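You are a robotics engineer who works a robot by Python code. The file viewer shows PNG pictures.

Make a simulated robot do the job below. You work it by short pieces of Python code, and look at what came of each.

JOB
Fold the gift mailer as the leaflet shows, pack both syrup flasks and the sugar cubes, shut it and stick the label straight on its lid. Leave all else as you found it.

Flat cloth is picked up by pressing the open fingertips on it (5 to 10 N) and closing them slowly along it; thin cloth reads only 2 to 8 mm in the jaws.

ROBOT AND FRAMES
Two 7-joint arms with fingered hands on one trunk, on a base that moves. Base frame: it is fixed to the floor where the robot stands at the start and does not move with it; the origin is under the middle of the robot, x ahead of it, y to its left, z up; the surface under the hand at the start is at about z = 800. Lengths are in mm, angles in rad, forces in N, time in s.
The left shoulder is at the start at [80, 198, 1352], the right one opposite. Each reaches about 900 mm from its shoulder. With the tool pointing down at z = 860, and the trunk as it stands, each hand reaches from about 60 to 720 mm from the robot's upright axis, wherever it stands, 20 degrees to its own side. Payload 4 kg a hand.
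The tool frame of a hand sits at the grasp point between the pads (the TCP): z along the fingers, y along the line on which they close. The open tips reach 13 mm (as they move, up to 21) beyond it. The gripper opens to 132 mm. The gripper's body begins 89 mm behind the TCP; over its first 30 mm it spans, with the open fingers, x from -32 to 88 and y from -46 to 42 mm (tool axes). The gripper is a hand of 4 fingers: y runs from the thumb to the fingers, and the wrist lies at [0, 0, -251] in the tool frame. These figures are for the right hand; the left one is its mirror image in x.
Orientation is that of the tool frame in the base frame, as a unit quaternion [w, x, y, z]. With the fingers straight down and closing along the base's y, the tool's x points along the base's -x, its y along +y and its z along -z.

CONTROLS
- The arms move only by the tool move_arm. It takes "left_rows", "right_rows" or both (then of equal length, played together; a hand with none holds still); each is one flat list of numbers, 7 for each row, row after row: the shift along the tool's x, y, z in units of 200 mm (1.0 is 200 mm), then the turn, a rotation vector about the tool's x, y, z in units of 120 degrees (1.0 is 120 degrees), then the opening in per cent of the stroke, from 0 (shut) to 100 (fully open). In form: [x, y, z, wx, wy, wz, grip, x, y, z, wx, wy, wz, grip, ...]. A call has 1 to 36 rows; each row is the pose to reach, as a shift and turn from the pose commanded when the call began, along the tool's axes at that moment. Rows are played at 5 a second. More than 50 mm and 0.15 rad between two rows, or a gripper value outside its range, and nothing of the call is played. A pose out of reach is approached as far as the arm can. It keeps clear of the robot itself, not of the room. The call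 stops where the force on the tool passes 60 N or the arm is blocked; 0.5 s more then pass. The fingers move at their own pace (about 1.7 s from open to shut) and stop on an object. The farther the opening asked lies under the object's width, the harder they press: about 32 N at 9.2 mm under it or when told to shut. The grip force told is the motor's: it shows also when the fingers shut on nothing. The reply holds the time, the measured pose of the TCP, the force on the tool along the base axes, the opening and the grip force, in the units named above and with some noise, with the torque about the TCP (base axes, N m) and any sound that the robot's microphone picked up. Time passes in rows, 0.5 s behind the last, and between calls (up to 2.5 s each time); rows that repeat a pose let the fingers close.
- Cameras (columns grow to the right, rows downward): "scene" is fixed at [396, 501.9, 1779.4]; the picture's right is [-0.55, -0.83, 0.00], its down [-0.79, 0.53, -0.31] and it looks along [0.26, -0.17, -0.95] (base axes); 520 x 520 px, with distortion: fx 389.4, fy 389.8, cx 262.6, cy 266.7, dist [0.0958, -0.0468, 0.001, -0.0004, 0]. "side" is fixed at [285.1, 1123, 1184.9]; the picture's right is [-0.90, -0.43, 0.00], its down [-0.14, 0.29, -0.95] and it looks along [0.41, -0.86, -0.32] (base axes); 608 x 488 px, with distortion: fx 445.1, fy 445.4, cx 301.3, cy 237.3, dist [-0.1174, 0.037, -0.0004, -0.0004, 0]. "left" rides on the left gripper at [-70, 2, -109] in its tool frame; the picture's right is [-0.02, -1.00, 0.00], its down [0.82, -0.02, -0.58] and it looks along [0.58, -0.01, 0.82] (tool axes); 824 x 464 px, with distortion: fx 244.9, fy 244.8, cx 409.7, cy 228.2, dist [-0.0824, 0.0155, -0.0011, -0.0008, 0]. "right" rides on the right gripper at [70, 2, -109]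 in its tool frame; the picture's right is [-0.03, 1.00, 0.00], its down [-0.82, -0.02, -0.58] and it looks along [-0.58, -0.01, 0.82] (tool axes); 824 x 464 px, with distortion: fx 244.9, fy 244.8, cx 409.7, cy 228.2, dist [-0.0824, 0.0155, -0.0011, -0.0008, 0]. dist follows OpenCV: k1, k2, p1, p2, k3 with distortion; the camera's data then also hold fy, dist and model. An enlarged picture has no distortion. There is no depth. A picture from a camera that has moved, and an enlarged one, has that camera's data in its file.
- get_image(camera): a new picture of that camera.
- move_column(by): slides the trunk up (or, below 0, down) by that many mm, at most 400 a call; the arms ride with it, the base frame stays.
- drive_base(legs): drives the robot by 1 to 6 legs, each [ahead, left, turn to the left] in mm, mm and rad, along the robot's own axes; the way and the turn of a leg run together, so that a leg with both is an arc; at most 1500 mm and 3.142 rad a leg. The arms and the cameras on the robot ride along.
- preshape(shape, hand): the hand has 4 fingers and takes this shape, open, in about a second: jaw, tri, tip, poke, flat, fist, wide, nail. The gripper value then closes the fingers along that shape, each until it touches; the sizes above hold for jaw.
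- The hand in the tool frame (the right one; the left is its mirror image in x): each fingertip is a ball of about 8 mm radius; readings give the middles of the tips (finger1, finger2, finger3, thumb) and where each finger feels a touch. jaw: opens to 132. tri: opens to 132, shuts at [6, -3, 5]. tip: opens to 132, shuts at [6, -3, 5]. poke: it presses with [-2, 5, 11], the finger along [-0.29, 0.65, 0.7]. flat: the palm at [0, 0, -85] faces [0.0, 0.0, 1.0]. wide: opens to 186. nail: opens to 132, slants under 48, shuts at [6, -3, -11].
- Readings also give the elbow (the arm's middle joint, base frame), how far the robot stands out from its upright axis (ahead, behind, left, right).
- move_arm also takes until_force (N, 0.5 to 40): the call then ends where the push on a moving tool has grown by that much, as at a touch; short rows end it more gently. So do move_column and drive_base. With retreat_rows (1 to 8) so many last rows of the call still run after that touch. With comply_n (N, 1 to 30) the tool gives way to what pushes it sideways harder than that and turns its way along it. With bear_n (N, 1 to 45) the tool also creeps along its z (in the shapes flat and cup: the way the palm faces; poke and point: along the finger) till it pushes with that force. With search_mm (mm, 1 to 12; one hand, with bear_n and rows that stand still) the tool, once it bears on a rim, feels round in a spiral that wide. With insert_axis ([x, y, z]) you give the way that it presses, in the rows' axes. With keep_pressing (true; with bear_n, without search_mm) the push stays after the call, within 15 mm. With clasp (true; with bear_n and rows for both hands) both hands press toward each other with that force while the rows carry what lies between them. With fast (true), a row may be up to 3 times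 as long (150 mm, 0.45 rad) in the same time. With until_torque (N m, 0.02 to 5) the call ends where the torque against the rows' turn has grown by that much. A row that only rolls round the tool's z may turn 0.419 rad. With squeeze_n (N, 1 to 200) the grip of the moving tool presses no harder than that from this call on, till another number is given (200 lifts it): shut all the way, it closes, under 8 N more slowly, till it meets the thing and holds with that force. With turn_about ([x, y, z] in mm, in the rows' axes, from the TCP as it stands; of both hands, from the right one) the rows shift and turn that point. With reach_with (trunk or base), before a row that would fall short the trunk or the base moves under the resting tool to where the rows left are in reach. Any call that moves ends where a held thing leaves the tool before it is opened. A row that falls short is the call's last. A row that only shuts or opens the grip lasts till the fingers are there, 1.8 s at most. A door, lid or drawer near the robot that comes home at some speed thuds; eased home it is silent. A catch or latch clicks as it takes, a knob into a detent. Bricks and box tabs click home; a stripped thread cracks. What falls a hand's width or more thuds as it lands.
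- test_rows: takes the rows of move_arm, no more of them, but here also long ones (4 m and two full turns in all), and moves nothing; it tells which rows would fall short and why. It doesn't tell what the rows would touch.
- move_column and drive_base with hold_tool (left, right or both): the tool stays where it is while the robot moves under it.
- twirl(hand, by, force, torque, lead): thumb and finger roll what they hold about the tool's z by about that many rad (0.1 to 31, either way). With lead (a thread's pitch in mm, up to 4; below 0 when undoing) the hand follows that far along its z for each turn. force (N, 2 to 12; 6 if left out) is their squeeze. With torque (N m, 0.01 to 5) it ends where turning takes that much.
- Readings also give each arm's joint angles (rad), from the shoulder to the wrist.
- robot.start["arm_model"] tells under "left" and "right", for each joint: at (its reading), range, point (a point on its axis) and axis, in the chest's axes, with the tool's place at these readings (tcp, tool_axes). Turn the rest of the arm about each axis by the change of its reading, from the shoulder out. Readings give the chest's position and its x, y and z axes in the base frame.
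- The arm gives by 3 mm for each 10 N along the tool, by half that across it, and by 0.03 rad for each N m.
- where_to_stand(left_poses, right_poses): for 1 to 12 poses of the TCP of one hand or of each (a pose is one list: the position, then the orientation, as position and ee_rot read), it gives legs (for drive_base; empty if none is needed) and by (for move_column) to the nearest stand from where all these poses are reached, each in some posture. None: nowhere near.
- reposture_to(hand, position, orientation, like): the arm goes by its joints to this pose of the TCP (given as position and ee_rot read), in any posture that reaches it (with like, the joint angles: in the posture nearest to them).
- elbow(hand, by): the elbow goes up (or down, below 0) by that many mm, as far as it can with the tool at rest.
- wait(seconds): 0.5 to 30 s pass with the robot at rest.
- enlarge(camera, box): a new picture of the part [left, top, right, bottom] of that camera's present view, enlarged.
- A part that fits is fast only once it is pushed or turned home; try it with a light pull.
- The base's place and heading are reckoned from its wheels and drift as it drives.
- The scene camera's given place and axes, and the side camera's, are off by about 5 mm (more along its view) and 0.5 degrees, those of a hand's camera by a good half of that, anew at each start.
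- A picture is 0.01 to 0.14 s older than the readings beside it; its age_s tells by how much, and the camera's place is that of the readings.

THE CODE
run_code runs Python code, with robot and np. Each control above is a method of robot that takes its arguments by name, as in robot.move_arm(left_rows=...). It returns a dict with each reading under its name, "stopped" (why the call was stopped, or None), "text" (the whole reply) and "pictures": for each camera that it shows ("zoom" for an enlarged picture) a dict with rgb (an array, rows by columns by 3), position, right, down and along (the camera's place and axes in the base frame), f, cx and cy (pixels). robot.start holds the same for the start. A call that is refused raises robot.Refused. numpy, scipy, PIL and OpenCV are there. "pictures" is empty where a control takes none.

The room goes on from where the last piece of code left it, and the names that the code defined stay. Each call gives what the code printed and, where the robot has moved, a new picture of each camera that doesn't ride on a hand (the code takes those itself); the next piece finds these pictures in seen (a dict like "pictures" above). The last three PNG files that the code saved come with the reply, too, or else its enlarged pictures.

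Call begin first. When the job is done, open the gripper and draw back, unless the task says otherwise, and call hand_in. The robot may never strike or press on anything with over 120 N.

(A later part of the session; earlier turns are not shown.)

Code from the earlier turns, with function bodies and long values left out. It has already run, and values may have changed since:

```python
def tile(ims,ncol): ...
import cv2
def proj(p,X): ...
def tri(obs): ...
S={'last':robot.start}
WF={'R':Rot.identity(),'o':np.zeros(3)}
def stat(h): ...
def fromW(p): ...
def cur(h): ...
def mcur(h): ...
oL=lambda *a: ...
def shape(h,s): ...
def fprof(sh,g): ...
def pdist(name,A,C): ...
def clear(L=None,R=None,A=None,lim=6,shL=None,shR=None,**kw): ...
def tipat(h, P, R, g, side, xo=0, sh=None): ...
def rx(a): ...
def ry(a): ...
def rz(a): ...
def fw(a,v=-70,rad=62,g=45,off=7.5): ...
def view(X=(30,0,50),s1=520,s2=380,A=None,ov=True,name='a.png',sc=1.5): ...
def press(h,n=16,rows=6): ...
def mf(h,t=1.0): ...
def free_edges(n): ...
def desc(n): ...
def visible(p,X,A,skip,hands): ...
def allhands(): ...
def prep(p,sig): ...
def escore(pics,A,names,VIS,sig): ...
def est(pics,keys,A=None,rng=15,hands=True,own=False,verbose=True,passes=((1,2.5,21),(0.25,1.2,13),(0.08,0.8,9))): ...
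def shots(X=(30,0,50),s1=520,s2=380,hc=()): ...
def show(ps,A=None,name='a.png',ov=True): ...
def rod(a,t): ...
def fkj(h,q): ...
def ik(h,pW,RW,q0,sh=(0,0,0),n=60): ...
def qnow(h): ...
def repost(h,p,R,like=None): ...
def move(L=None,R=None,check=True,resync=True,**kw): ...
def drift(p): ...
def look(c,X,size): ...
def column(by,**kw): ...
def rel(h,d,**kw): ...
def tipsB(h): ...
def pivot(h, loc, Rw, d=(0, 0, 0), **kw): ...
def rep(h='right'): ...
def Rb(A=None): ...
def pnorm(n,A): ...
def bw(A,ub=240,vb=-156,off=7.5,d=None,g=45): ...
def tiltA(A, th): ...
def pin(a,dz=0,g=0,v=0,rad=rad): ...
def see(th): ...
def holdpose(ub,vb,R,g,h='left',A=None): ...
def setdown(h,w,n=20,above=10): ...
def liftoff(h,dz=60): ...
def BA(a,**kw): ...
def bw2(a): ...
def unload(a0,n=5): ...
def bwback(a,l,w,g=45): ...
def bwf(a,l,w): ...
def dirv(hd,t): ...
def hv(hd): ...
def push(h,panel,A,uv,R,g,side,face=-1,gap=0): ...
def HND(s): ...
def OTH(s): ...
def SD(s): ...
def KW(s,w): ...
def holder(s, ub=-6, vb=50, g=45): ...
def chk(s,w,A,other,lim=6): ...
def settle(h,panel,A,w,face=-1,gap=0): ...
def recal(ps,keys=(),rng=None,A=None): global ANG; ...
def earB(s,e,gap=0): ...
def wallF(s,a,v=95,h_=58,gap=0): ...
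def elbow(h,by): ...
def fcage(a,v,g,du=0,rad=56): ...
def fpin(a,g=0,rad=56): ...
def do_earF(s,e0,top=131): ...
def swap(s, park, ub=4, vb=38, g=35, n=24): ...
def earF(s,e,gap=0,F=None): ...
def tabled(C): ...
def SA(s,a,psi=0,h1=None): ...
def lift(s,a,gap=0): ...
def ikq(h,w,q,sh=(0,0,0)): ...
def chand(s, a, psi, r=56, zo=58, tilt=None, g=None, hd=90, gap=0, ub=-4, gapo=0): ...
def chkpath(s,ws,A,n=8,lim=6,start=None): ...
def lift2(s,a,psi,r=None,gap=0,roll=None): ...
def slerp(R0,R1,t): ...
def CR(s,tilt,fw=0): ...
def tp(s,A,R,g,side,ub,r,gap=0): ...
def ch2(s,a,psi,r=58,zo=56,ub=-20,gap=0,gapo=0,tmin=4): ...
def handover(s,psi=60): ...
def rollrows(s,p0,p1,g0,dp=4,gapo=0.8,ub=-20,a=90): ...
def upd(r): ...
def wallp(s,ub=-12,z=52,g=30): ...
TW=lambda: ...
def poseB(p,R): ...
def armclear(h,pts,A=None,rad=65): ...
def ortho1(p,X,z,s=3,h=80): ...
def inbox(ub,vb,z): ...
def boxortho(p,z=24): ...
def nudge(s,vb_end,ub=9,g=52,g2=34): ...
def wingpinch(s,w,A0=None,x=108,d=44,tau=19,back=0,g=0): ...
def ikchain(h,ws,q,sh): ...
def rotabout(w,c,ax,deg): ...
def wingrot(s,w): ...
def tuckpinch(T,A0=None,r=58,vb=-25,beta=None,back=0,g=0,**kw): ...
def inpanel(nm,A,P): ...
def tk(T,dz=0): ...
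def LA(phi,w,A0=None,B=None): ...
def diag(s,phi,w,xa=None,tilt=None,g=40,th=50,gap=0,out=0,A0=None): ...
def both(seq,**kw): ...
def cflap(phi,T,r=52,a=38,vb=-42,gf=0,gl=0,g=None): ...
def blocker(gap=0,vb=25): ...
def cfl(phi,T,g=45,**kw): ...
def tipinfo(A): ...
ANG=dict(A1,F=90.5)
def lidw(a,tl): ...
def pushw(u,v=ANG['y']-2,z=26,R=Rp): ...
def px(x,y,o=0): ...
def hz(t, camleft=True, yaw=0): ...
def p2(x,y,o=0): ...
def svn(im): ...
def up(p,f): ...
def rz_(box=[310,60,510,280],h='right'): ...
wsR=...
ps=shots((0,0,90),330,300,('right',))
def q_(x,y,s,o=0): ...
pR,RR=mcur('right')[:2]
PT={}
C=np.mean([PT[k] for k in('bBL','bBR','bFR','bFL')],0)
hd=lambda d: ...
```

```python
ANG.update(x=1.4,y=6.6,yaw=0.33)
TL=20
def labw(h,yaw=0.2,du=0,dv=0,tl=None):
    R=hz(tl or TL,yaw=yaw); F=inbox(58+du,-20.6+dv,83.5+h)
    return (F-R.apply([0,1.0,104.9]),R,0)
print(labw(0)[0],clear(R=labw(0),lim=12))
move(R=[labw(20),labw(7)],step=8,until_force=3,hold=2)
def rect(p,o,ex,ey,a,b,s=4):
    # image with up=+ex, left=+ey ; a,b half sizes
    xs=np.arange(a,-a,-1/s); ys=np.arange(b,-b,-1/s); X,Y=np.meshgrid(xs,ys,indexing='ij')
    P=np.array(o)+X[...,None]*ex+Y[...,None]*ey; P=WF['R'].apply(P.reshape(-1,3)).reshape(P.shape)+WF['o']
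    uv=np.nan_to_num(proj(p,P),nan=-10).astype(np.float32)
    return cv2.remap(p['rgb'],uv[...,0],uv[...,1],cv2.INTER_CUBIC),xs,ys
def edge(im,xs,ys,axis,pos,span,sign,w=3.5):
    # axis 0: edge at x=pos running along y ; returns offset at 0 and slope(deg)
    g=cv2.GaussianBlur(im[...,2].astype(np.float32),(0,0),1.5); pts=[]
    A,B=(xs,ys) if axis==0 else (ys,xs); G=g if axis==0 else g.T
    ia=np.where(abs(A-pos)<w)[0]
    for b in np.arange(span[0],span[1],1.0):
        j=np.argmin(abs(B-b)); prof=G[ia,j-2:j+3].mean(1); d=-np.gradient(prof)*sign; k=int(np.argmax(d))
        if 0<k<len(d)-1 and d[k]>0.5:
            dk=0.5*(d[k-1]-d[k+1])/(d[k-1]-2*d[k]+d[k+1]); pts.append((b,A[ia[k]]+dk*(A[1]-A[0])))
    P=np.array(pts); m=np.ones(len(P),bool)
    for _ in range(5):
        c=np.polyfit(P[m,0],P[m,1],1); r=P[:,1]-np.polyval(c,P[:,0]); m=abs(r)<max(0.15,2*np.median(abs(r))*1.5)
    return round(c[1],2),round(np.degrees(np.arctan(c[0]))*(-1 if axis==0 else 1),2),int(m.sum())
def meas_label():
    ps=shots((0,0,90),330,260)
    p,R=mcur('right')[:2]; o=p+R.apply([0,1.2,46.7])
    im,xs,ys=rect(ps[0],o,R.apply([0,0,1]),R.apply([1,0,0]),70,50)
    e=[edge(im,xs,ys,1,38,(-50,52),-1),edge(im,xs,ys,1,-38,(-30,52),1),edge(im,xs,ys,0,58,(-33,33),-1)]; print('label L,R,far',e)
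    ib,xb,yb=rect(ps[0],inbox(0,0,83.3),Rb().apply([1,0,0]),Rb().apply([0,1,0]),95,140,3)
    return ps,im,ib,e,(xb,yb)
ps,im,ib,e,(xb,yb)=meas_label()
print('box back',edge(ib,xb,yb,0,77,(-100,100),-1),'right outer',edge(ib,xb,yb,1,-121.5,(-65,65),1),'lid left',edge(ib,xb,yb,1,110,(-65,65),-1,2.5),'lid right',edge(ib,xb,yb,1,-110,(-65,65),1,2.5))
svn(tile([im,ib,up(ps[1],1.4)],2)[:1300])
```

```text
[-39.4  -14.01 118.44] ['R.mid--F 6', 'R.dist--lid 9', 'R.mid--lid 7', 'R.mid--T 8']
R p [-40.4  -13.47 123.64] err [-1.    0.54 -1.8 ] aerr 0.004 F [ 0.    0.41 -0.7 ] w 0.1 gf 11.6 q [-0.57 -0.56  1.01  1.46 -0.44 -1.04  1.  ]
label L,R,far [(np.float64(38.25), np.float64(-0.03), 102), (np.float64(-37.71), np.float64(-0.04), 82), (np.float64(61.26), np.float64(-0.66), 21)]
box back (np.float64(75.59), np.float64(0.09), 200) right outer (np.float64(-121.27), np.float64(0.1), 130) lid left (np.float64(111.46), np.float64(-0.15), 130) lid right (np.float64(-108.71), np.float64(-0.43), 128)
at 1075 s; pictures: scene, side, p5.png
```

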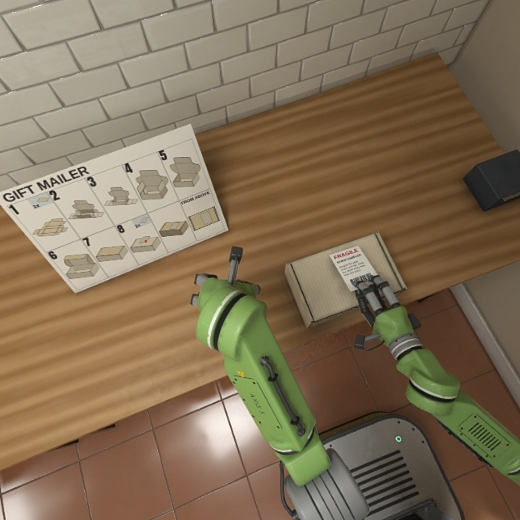

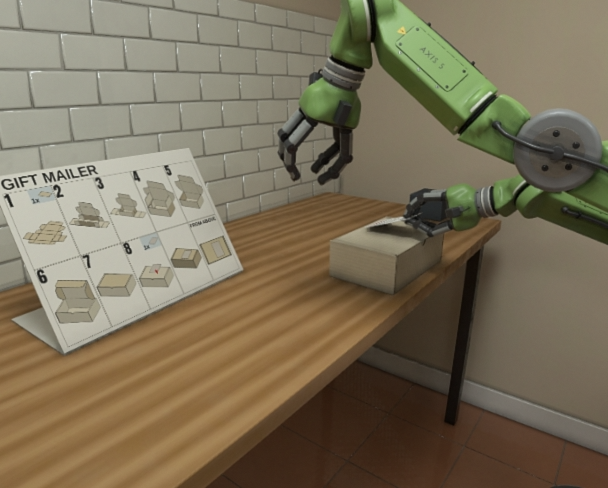

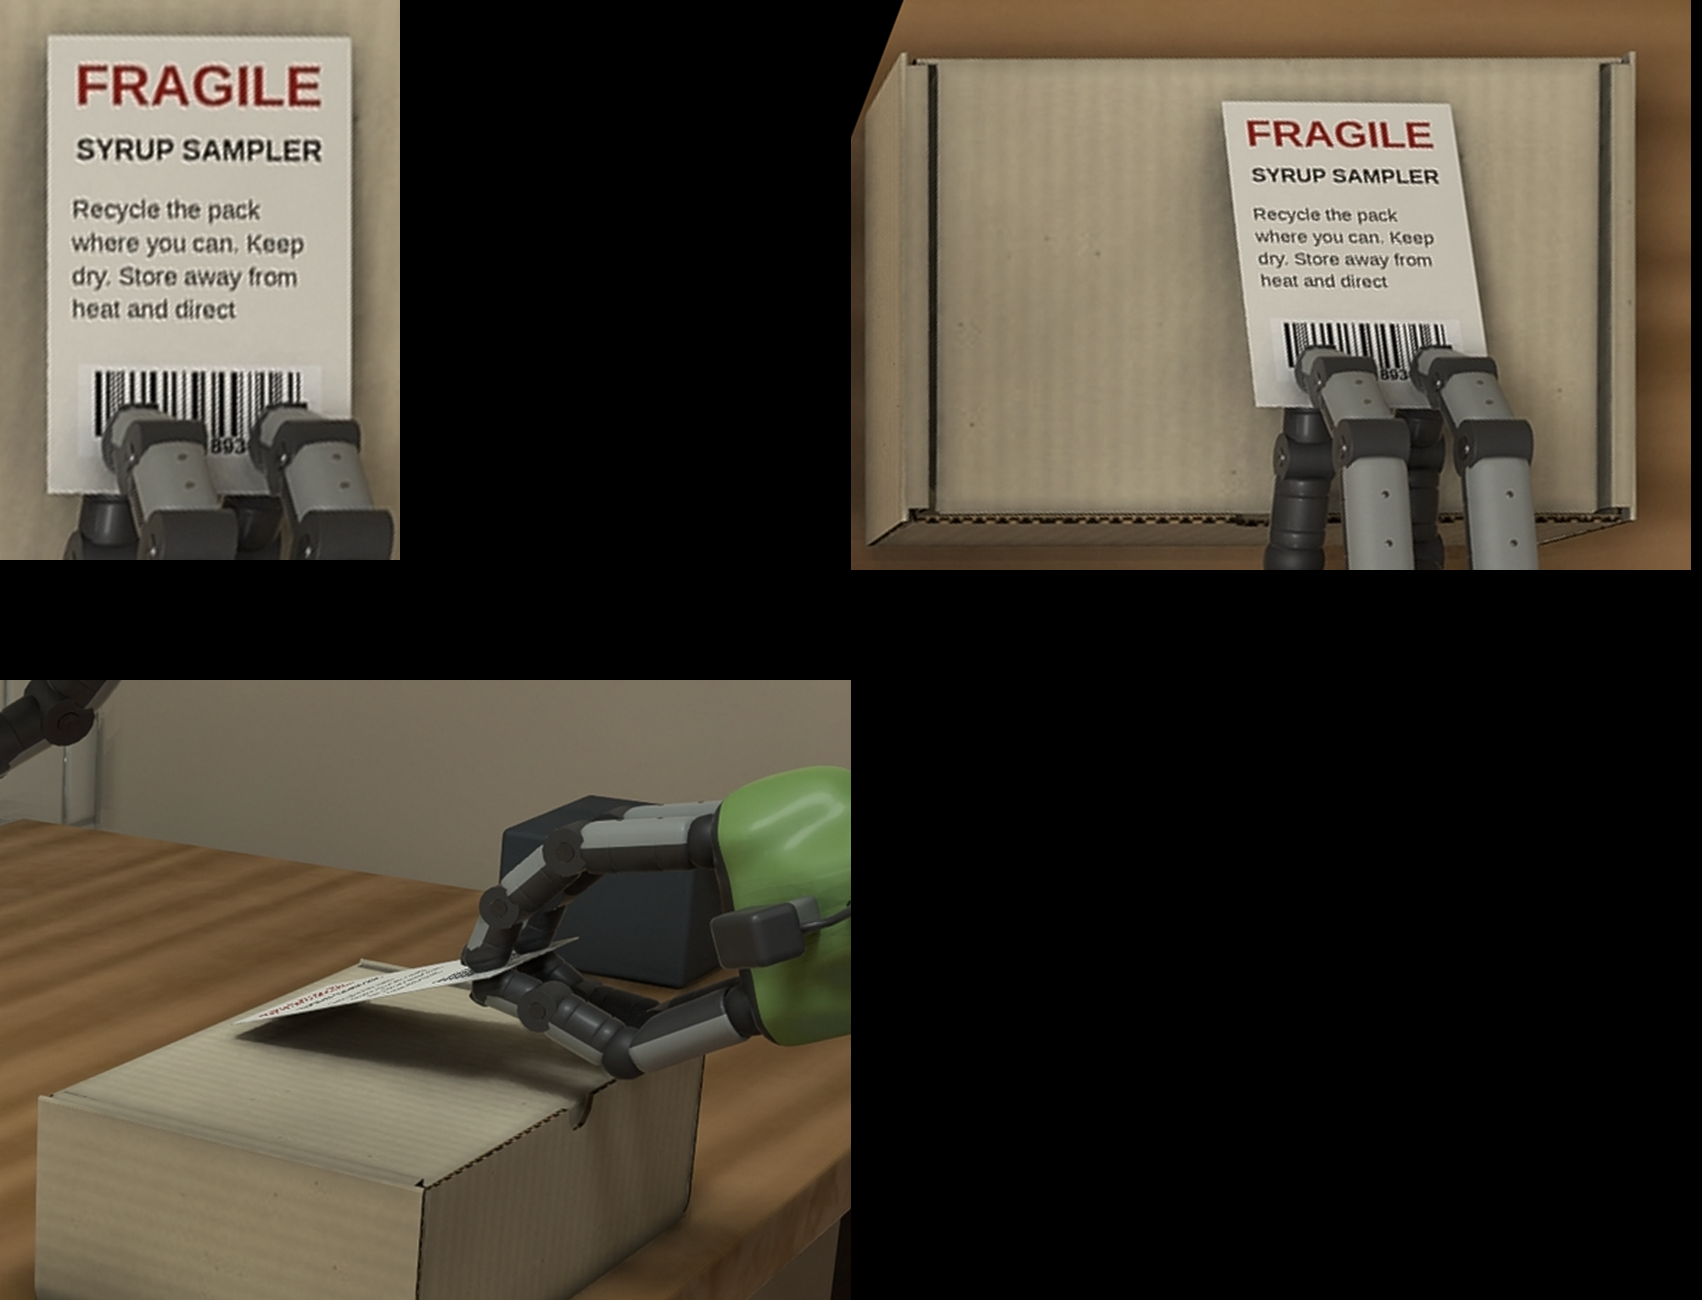

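```python
pR=mcur('right')[0]; print(pR, cur('right')[0])
move(R=[labw(7,yaw=0.3,du=-3.2,dv=0)],step=3,hold=2)
RLp=Rb()*oL(0,25,0); gl=22; t=fprof('jaw',gl)[2]; print(t)
def pinw(ub,z,vb=-20.6,R=None,g=None):
    # near pair of tips (tool x=+18 on the left hand) centred at ub,vb,z
    R=R or RLp; g=gl if g is None else g
    return (inbox(ub,vb,z)-R.apply([18,0,fprof('jaw',g)[2][1]]),R,g)
print(RLp.apply([18,0,0]))
w=pinw(53,93); print(w[0],clear(L=w,lim=12))
wsL=[(np.array([70,150,220.]),oL(-10,25,0),gl),pinw(56,150),pinw(53,115)]
print(chkpath(1,wsL,ANG)); 
move(L=wsL,step=20)
ps=shots((20,-10,90),330,260,('left',))
svn(tile([up(ps[0],1.5),up(ps[1],1.6),up(ps[2],1.15)],2)[:1320]); stat('right')
```

```text
[-40.4  -13.47 123.64] [-39.4  -14.01 125.44]
R p [-43.68 -13.57 124.44] err [-1.08  0.63 -1.  ] aerr 0.005 F [ 0.34  0.29 -0.7 ] w 0.1 gf 12.0 q [-0.58 -0.56  1.01  1.47 -0.45 -1.04  1.01]
[21.63  5.33]
[-16.31  -0.09  -7.61]
[ 68.58 -13.61 105.44] ['L.dist+-lid 6', 'L.dist--lid 6', 'L.tip+-lid 2', 'L.tip--lid 2', 'HANDS arm-wrist 13']
{'HANDS arm-wrist': (25.0, 2, np.float64(1.0))}
L p [ 69.61 -14.84 131.24] err [ 1.04 -1.23  3.8 ] aerr 0.003 F [ 0.17 -0.27 -0.8 ] w 30.4 gf 0.1 q [-0.42  0.5   1.    0.38  0.38 -1.78  2.52]
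R p [-42.29 -14.56 123.24] err [ 0.3  -0.36 -2.2 ] aerr 0.005 F [-1.04 -0.36 -1.1 ] w 0.1 gf 11.7 q [-0.57 -0.58  1.03  1.45 -0.45 -1.02  1.  ]
at 1081 s; pictures: scene, side, p6.png
```

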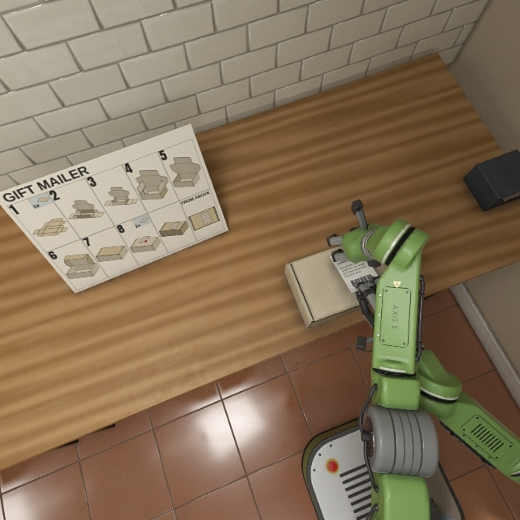

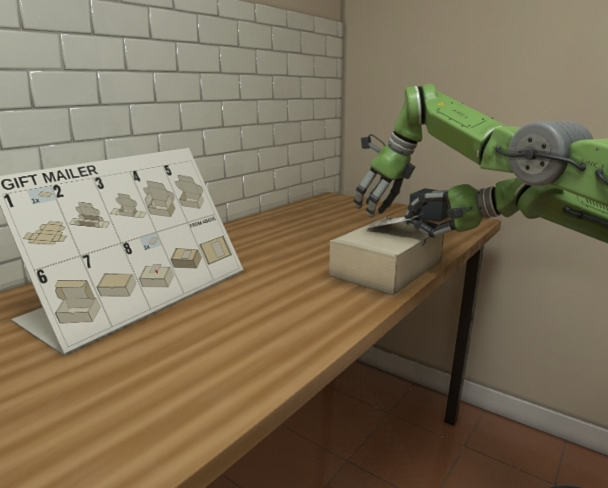

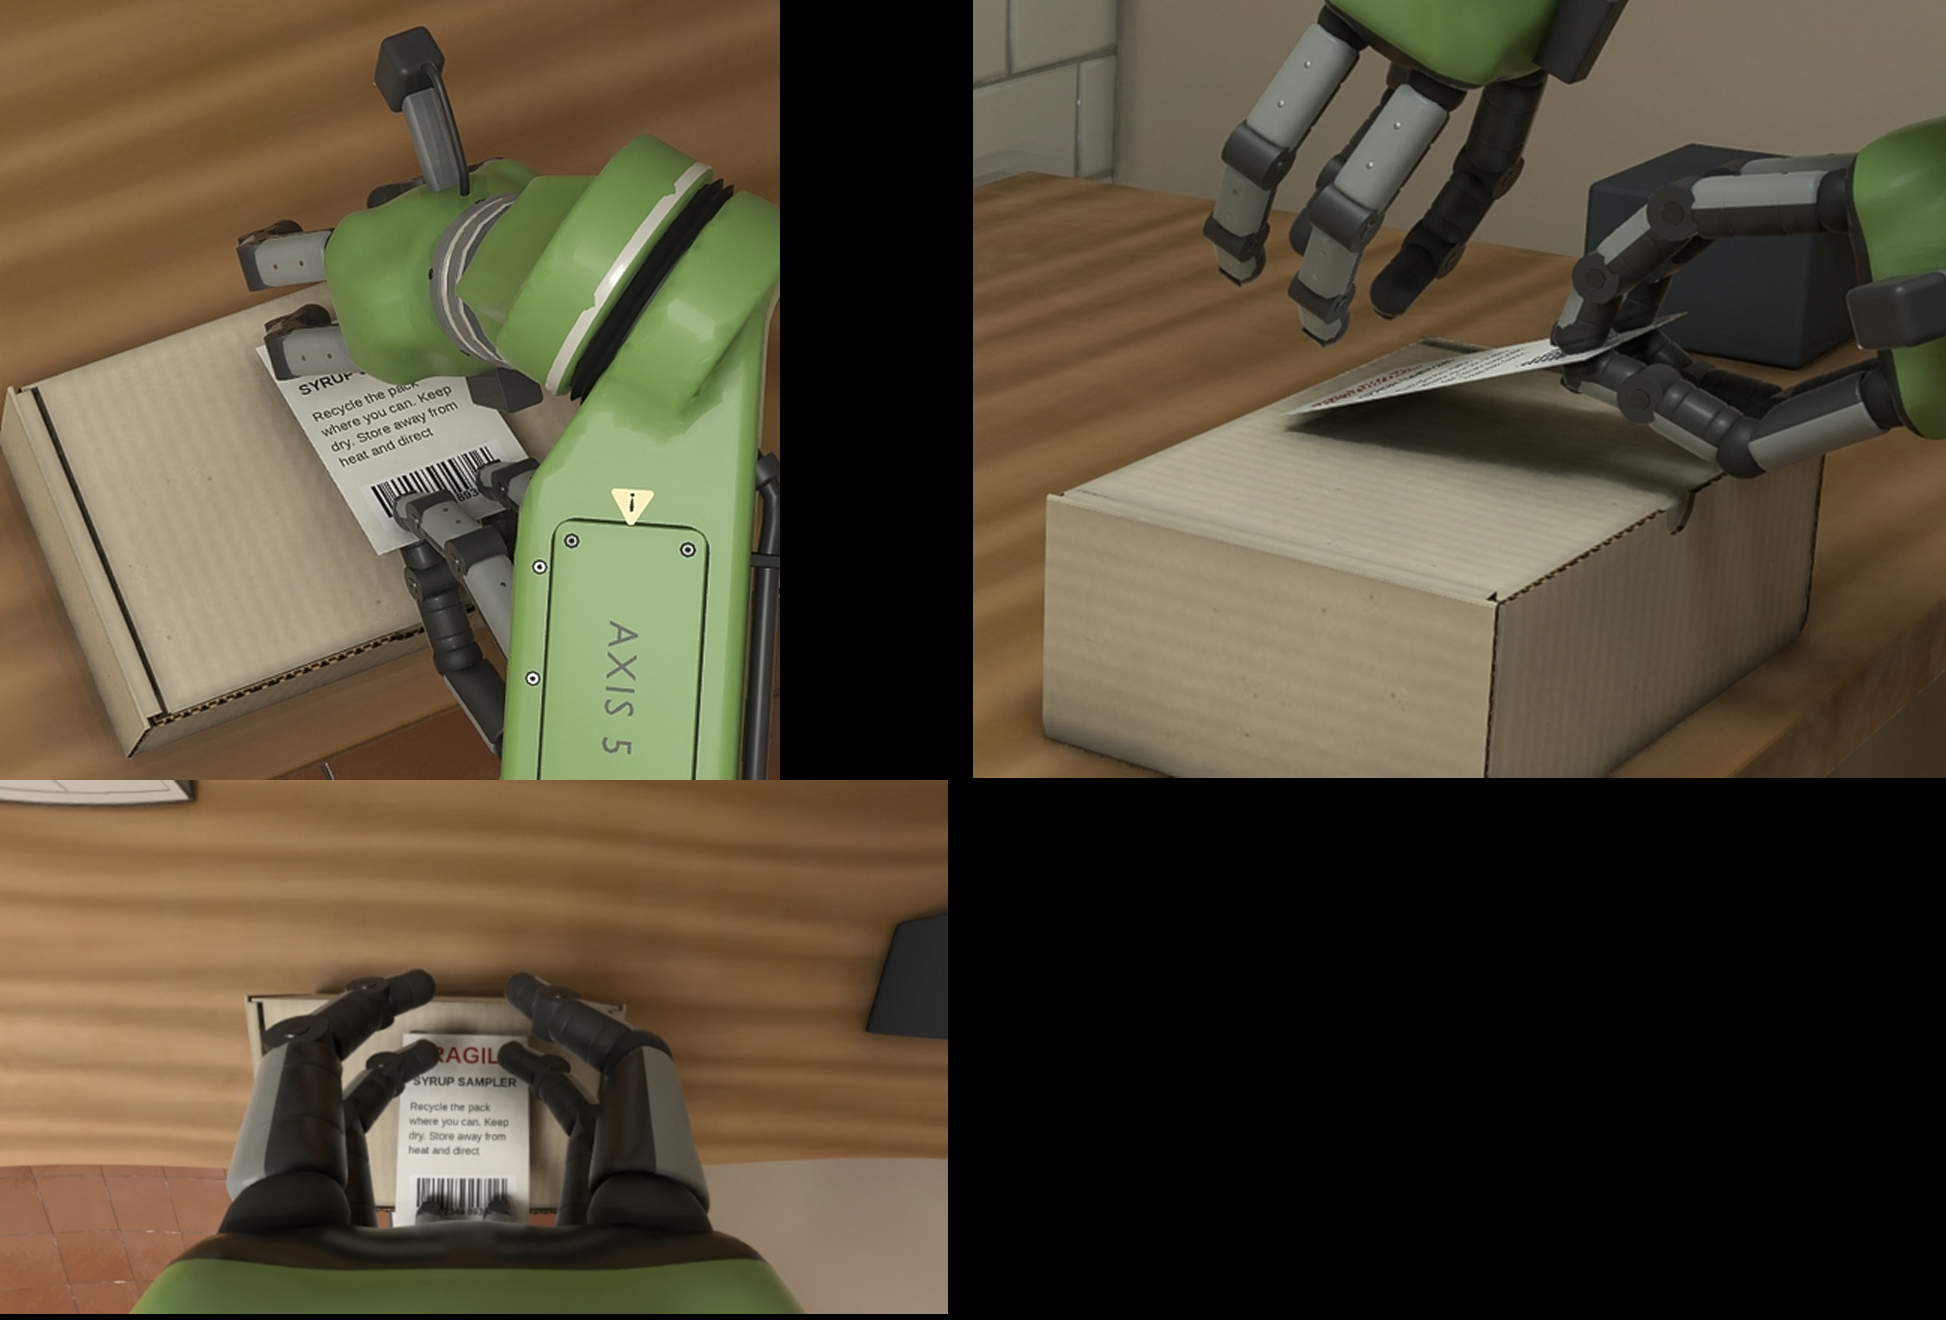

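```python
def armpts(h,w=None):
    w=w or mcur(h); q,e,P=ik(h,w[0],w[1],qnow(h)); return np.vstack([P,w[0]])
def segs(P,n=10): return np.vstack([P[i]+(P[i+1]-P[i])*t for i in range(len(P)-1) for t in np.arange(n)/n])
for wl,wr in[(None,None),(pinw(53,93),labw(0)),(pinw(53,93),(labw(0)[0]-[40,0,0],labw(0)[1]))]:
    a=segs(armpts('left',wl)[2:-1]); b=segs(armpts('right',wr)[2:-1]); D=np.linalg.norm(a[:,None]-b[None],axis=2); i,j=np.unravel_index(D.argmin(),D.shape); print(D.min(),a[i],b[j])
print(armpts('left').round(),armpts('right').round())
zl=rz_([200,150,560,400],'left')
ib,xb,yb=rect(zl,inbox(0,0,83.3),Rb().apply([1,0,0]),Rb().apply([0,1,0]),95,140,3)
ib2,xb,yb=rect(ps[0],inbox(0,0,83.3),Rb().apply([1,0,0]),Rb().apply([0,1,0]),95,140,3)
svn(tile([ib,ib2],2)); print(Rb().inv().apply(fromW(zl['position'])-inbox(0,0,83.3)))
```

```text
130.62010915881137 [-218.12   64.7   296.9 ] [-251.92  -16.33  200.18]
120.68045619940462 [-221.31   66.22  279.81] [-249.25  -14.81  194.86]
131.05728652818308 [-221.31   66.22  279.81] [-256.34  -14.71  182.86]
[[-545.  208.  523.]
 [-545.  208.  423.]
 [-469.  175.  277.]
 [-313.  107.  302.]
 [-218.   65.  297.]
 [ -37.  -15.  359.]
 [  -7.  -15.  296.]
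 [  70.  -15.  131.]] [[-543. -187.  523.]
 [-543. -187.  423.]
 [-620. -236.  282.]
 [-531. -179.  147.]
 [-444. -123.  144.]
 [-278.  -17.  210.]
 [-212.  -16.  186.]
 [ -42.  -15.  123.]]
[ 85.25 -21.63 175.65]
at 1081 s; pictures: p7.png
```

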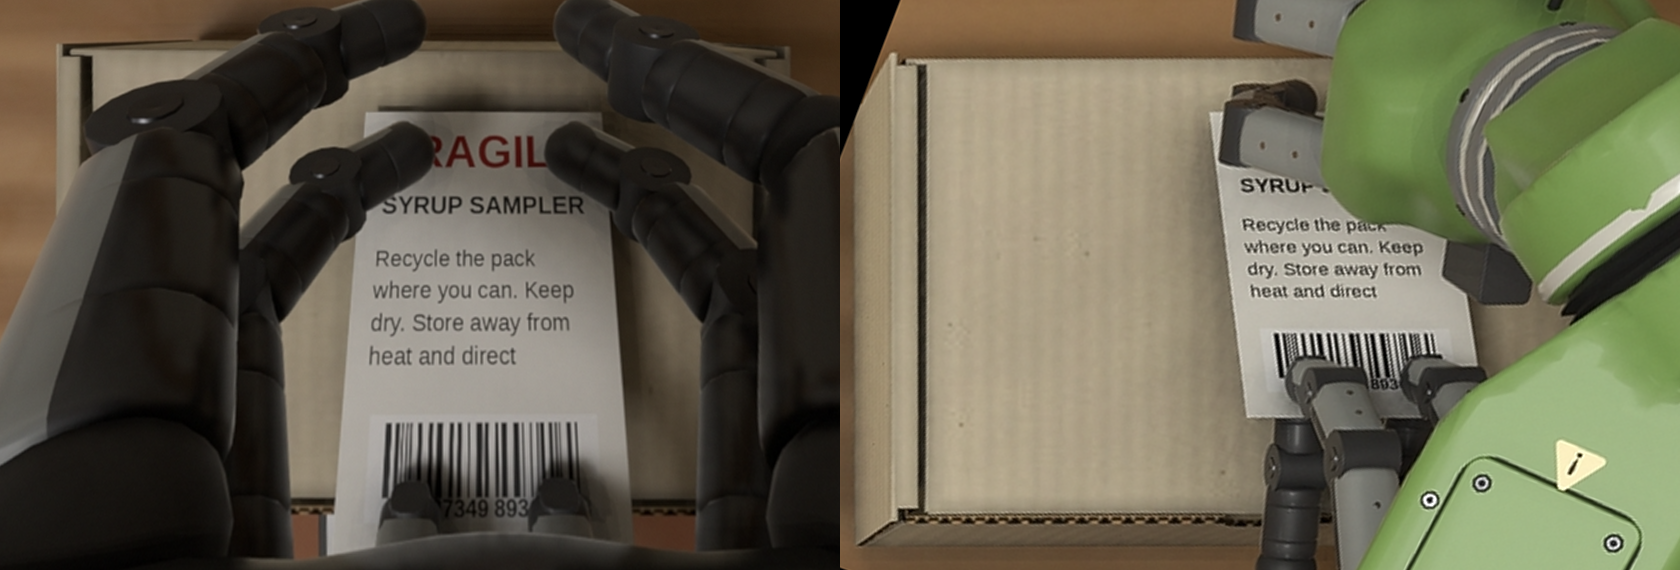

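```python
w=cur('right')
r=move(R=[(w[0]+[0.8,-0.2,-5.8],w[1],0)],step=1.5,until_force=2,hold=1,resync=False); print(mf('right',0.6)); stat('right')
def lv():
    zl=rz_([200,150,560,400],'left'); pa=look('side',(10,-10,95),170)
    ib,xb,yb=rect(zl,inbox(0,0,83.3),Rb().apply([1,0,0]),Rb().apply([0,1,0]),95,140,3)
    ib2,xb,yb=rect(look('scene',(0,0,85),330),inbox(0,0,83.3),Rb().apply([1,0,0]),Rb().apply([0,1,0]),95,140,3)
    svn(np.vstack([tile([ib,ib2],2),tile([up(pa,840/608),up(rz_(),840/824)],2)]))
lv()
```

```text
R p [-40.72 -14.27 117.44] err [ 1.08  0.13 -2.2 ] aerr 0.005 F [ 0.07  0.95 -0.3 ] w 0.1 gf 11.7 q [-0.57 -0.58  1.02  1.44 -0.46 -1.01  1.01]
[0.   0.27 0.15]
R p [-40.72 -14.27 117.34] err [ 1.08  0.13 -2.3 ] aerr 0.005 F [ 0.78 -0.22 -0.3 ] w 0.1 gf 11.8 q [-0.57 -0.58  1.02  1.44 -0.46 -1.01  1.01]
at 1083 s; pictures: scene, side, p8.png
```

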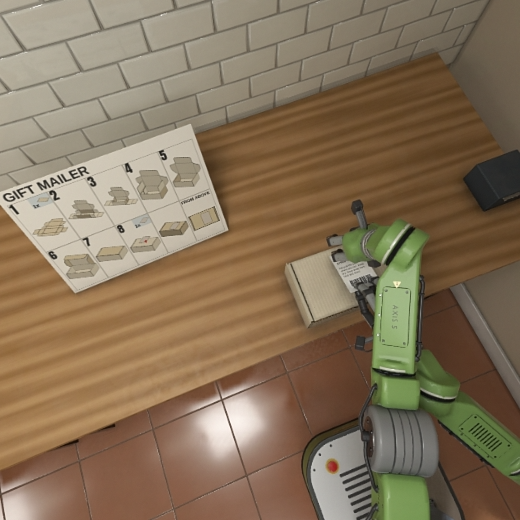

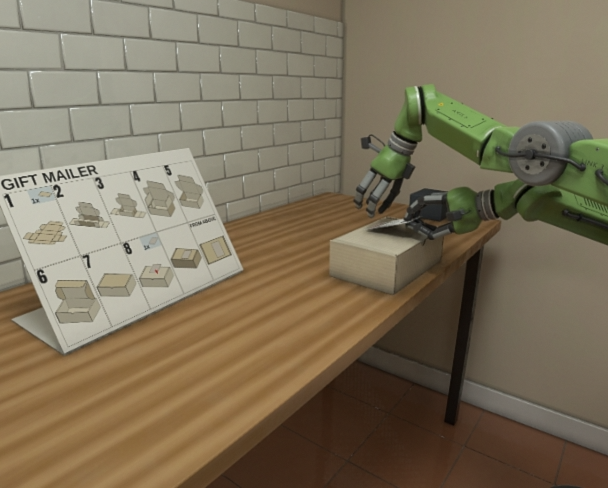

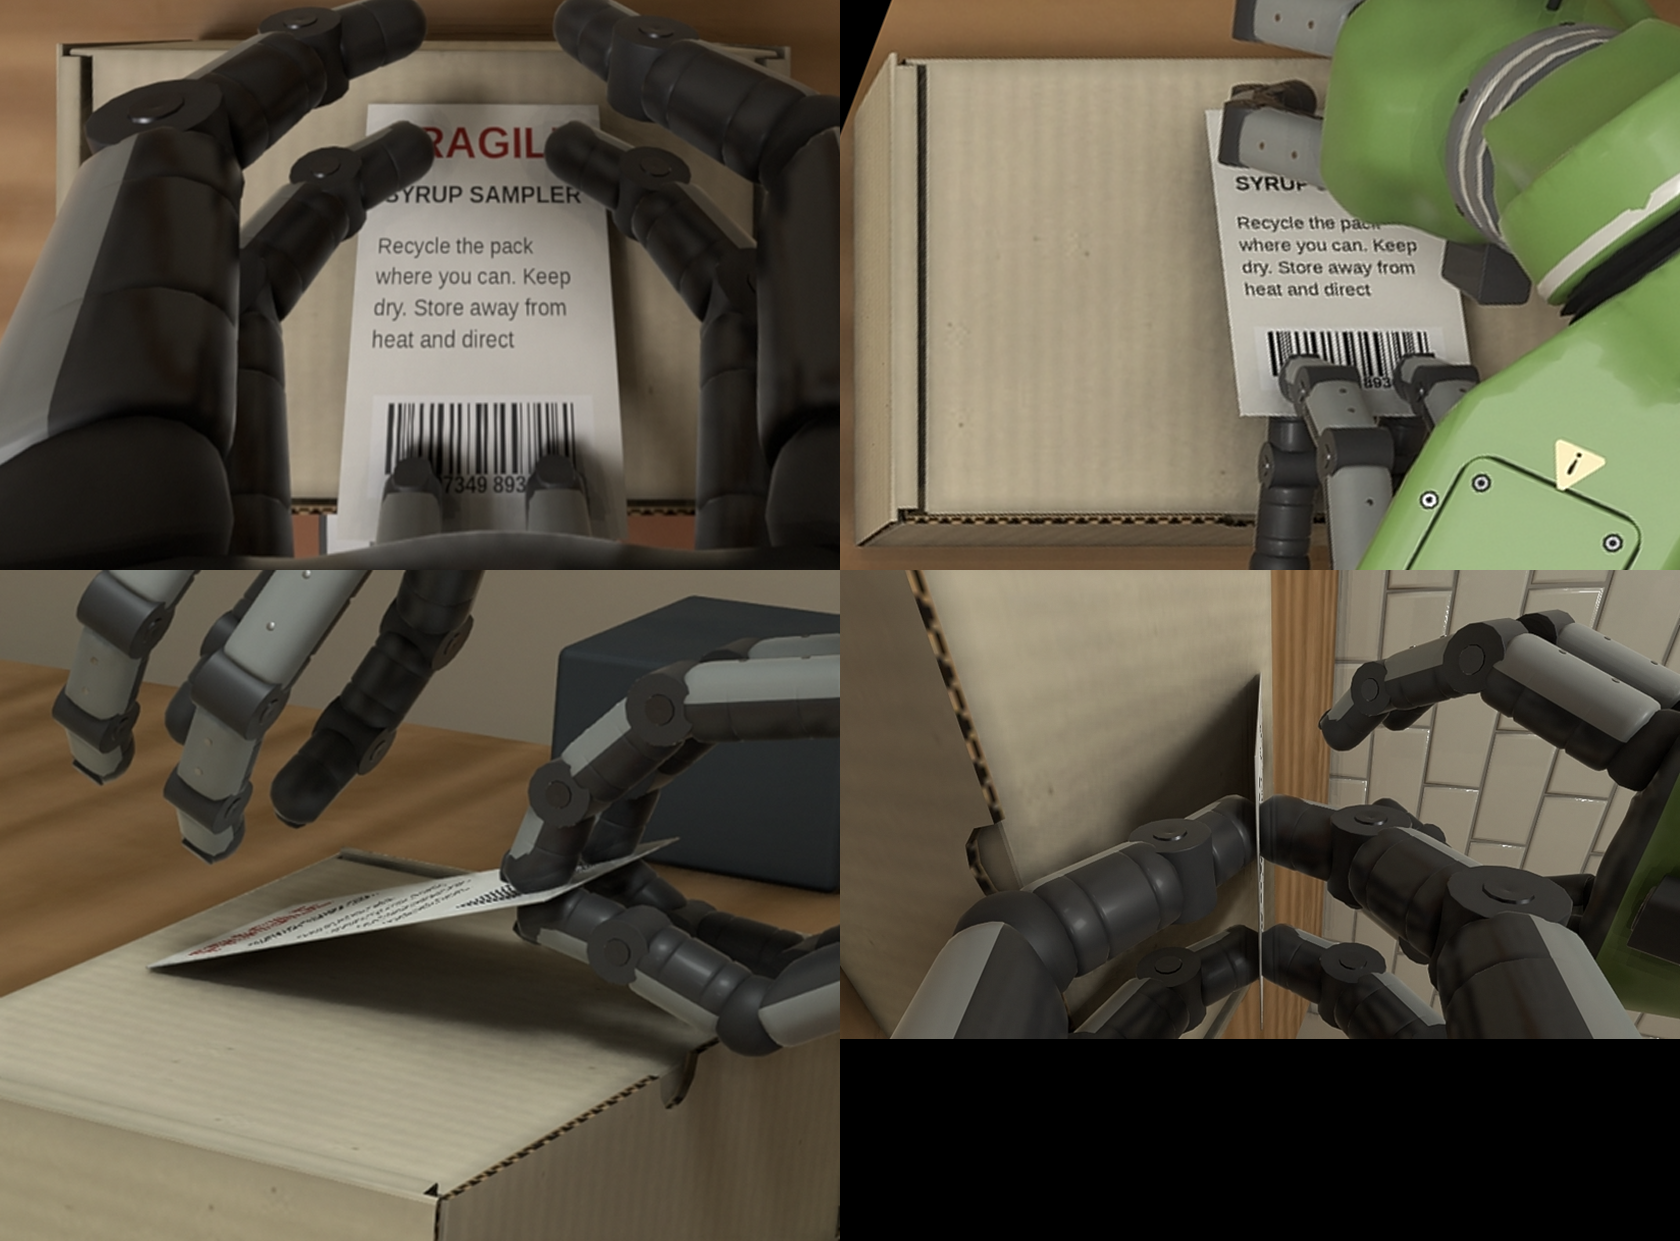

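```python
r=move(L=[pinw(55,101)],step=6,until_force=3)
r=move(L=[pinw(55,91.5)],step=1.2,until_force=1.8); print(mf('left',0.6),S['last'].get('left_touch')); stat('left'); stat('right')
lv()
```

```text
L p [ 68.96 -14.7  111.54] err [-1.62 -1.1  -1.9 ] aerr 0.003 F [-0.27  0.24  0.  ] w 30.4 gf 0.1 q [-0.42  0.49  0.97  0.38  0.36 -1.74  2.51]
  >> stopped in row 7 (left hand): the force on the tool changed by as much as was asked; the commanded pose now lies on the row's line, as far along as the tool got | ["stopped in row 7 (left hand): the force on the tool changed by as much as was asked; the commanded pose now lies on the row's line, as far along as the tool got"]
L p [ 71.24 -13.1  106.64] err [0. 0. 0.] aerr 0.000 F [ 0.34 -0.12  1.  ] w 29.9 gf 0.1 q [-0.42  0.5   0.96  0.38  0.35 -1.72  2.5 ]
[ 0.02 -0.4   1.07] [None, [22.1, 22.0, 15.5], None, None]
L p [ 71.14 -13.12 106.54] err [-0.1  -0.02 -0.1 ] aerr 0.000 F [0.97 0.24 0.9 ] w 29.9 gf 0.1 q [-0.42  0.5   0.96  0.38  0.35 -1.72  2.5 ]
R p [-41.25 -14.2  117.64] err [ 0.55  0.2  -2.  ] aerr 0.005 F [ 0.39  0.92 -0.7 ] w 0.1 gf 11.8 q [-0.57 -0.58  1.02  1.44 -0.46 -1.01  1.01]
at 1087 s; pictures: scene, side, p9.png
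```

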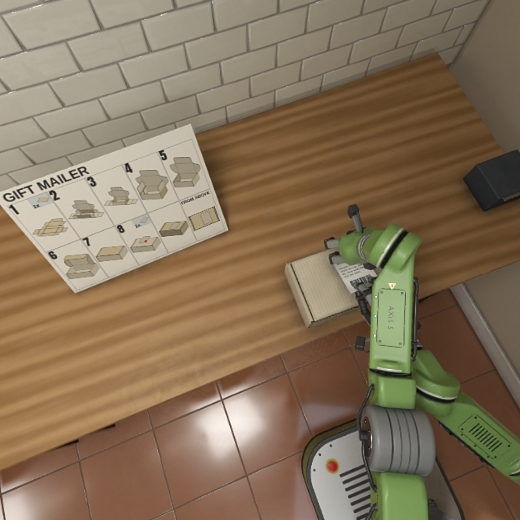

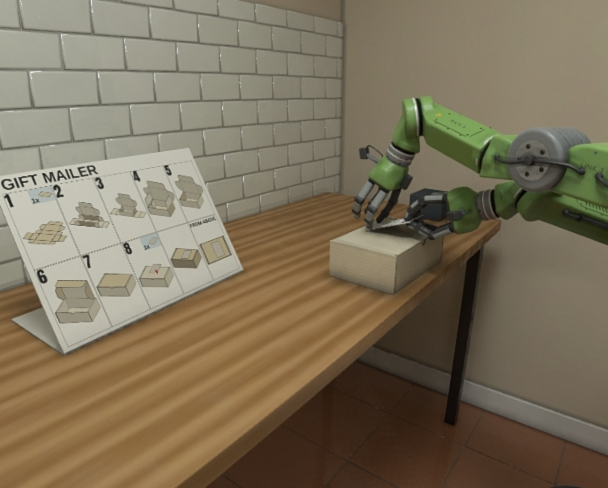

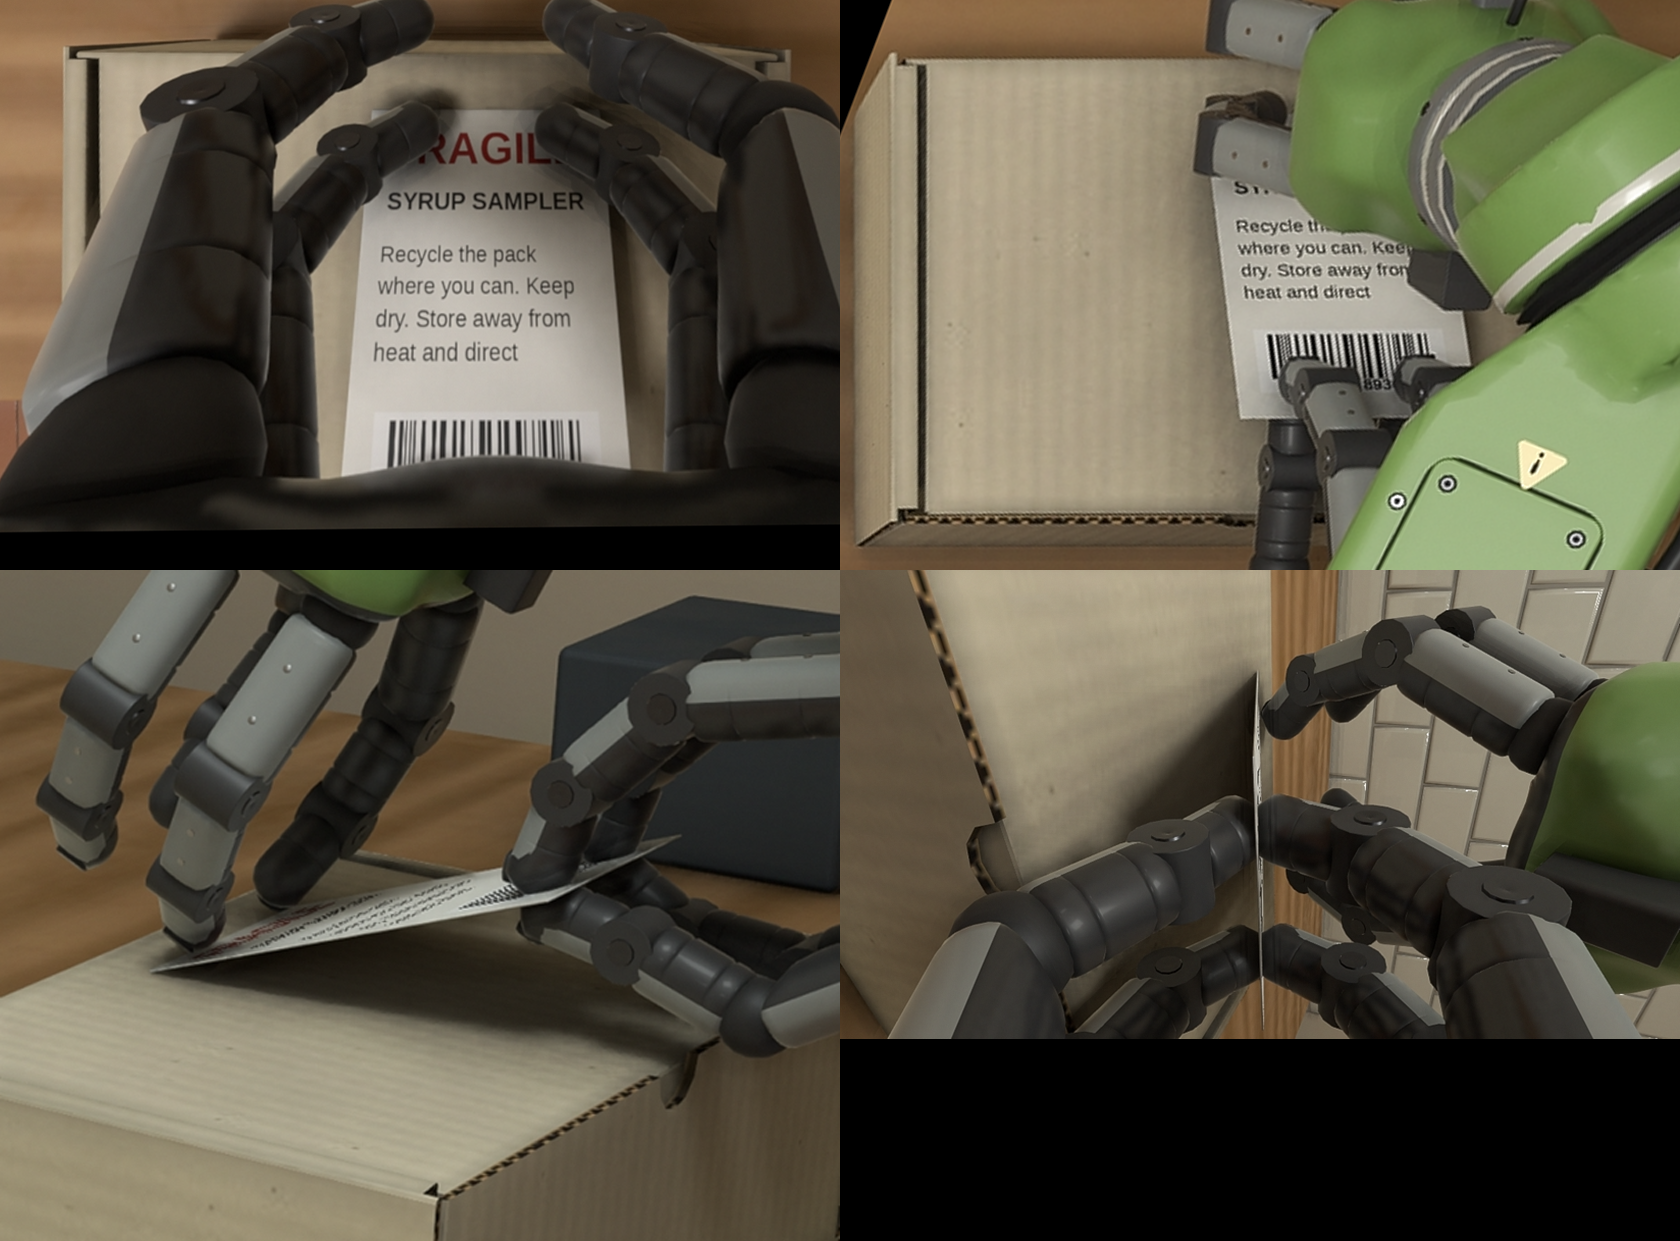

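```python
press('left',3,6); print(mf('left',0.6),S['last'].get('left_touch'))
r=move(R=[(None,None,4)],hold=2,check=False,resync=False); print(S['last'].get('right_touch'),S['last'].get('left_touch')); stat('left')
lv()
```

```text
L p [ 71.43 -13.46 106.14] err [0. 0. 0.] aerr 0.000 F [-0.41 -0.41  3.4 ] w 29.8 gf 0.0 q [-0.41  0.5   0.96  0.38  0.35 -1.72  2.5 ]
[ 0.37 -0.03  3.27] [None, [23.7, 20.5, 13.3], [22.9, -20.8, 15.5], None]
R p [-42.37 -13.04 116.94] err [-0.57  1.37 -2.7 ] aerr 0.005 F [ 0.1  -0.39 -0.3 ] w 4.2 gf 0.0 q [-0.57 -0.58  1.02  1.44 -0.46 -1.01  1.01]
None [None, [23.1, 20.9, 14.0], [22.6, -23.1, 14.1], None]
L p [ 71.84 -13.87 106.44] err [ 0.41 -0.41  0.3 ] aerr 0.002 F [-0.53  0.07  2.6 ] w 30.3 gf 0.1 q [-0.42  0.5   0.95  0.38  0.35 -1.71  2.5 ]
at 1091 s; pictures: scene, side, p10.png
```

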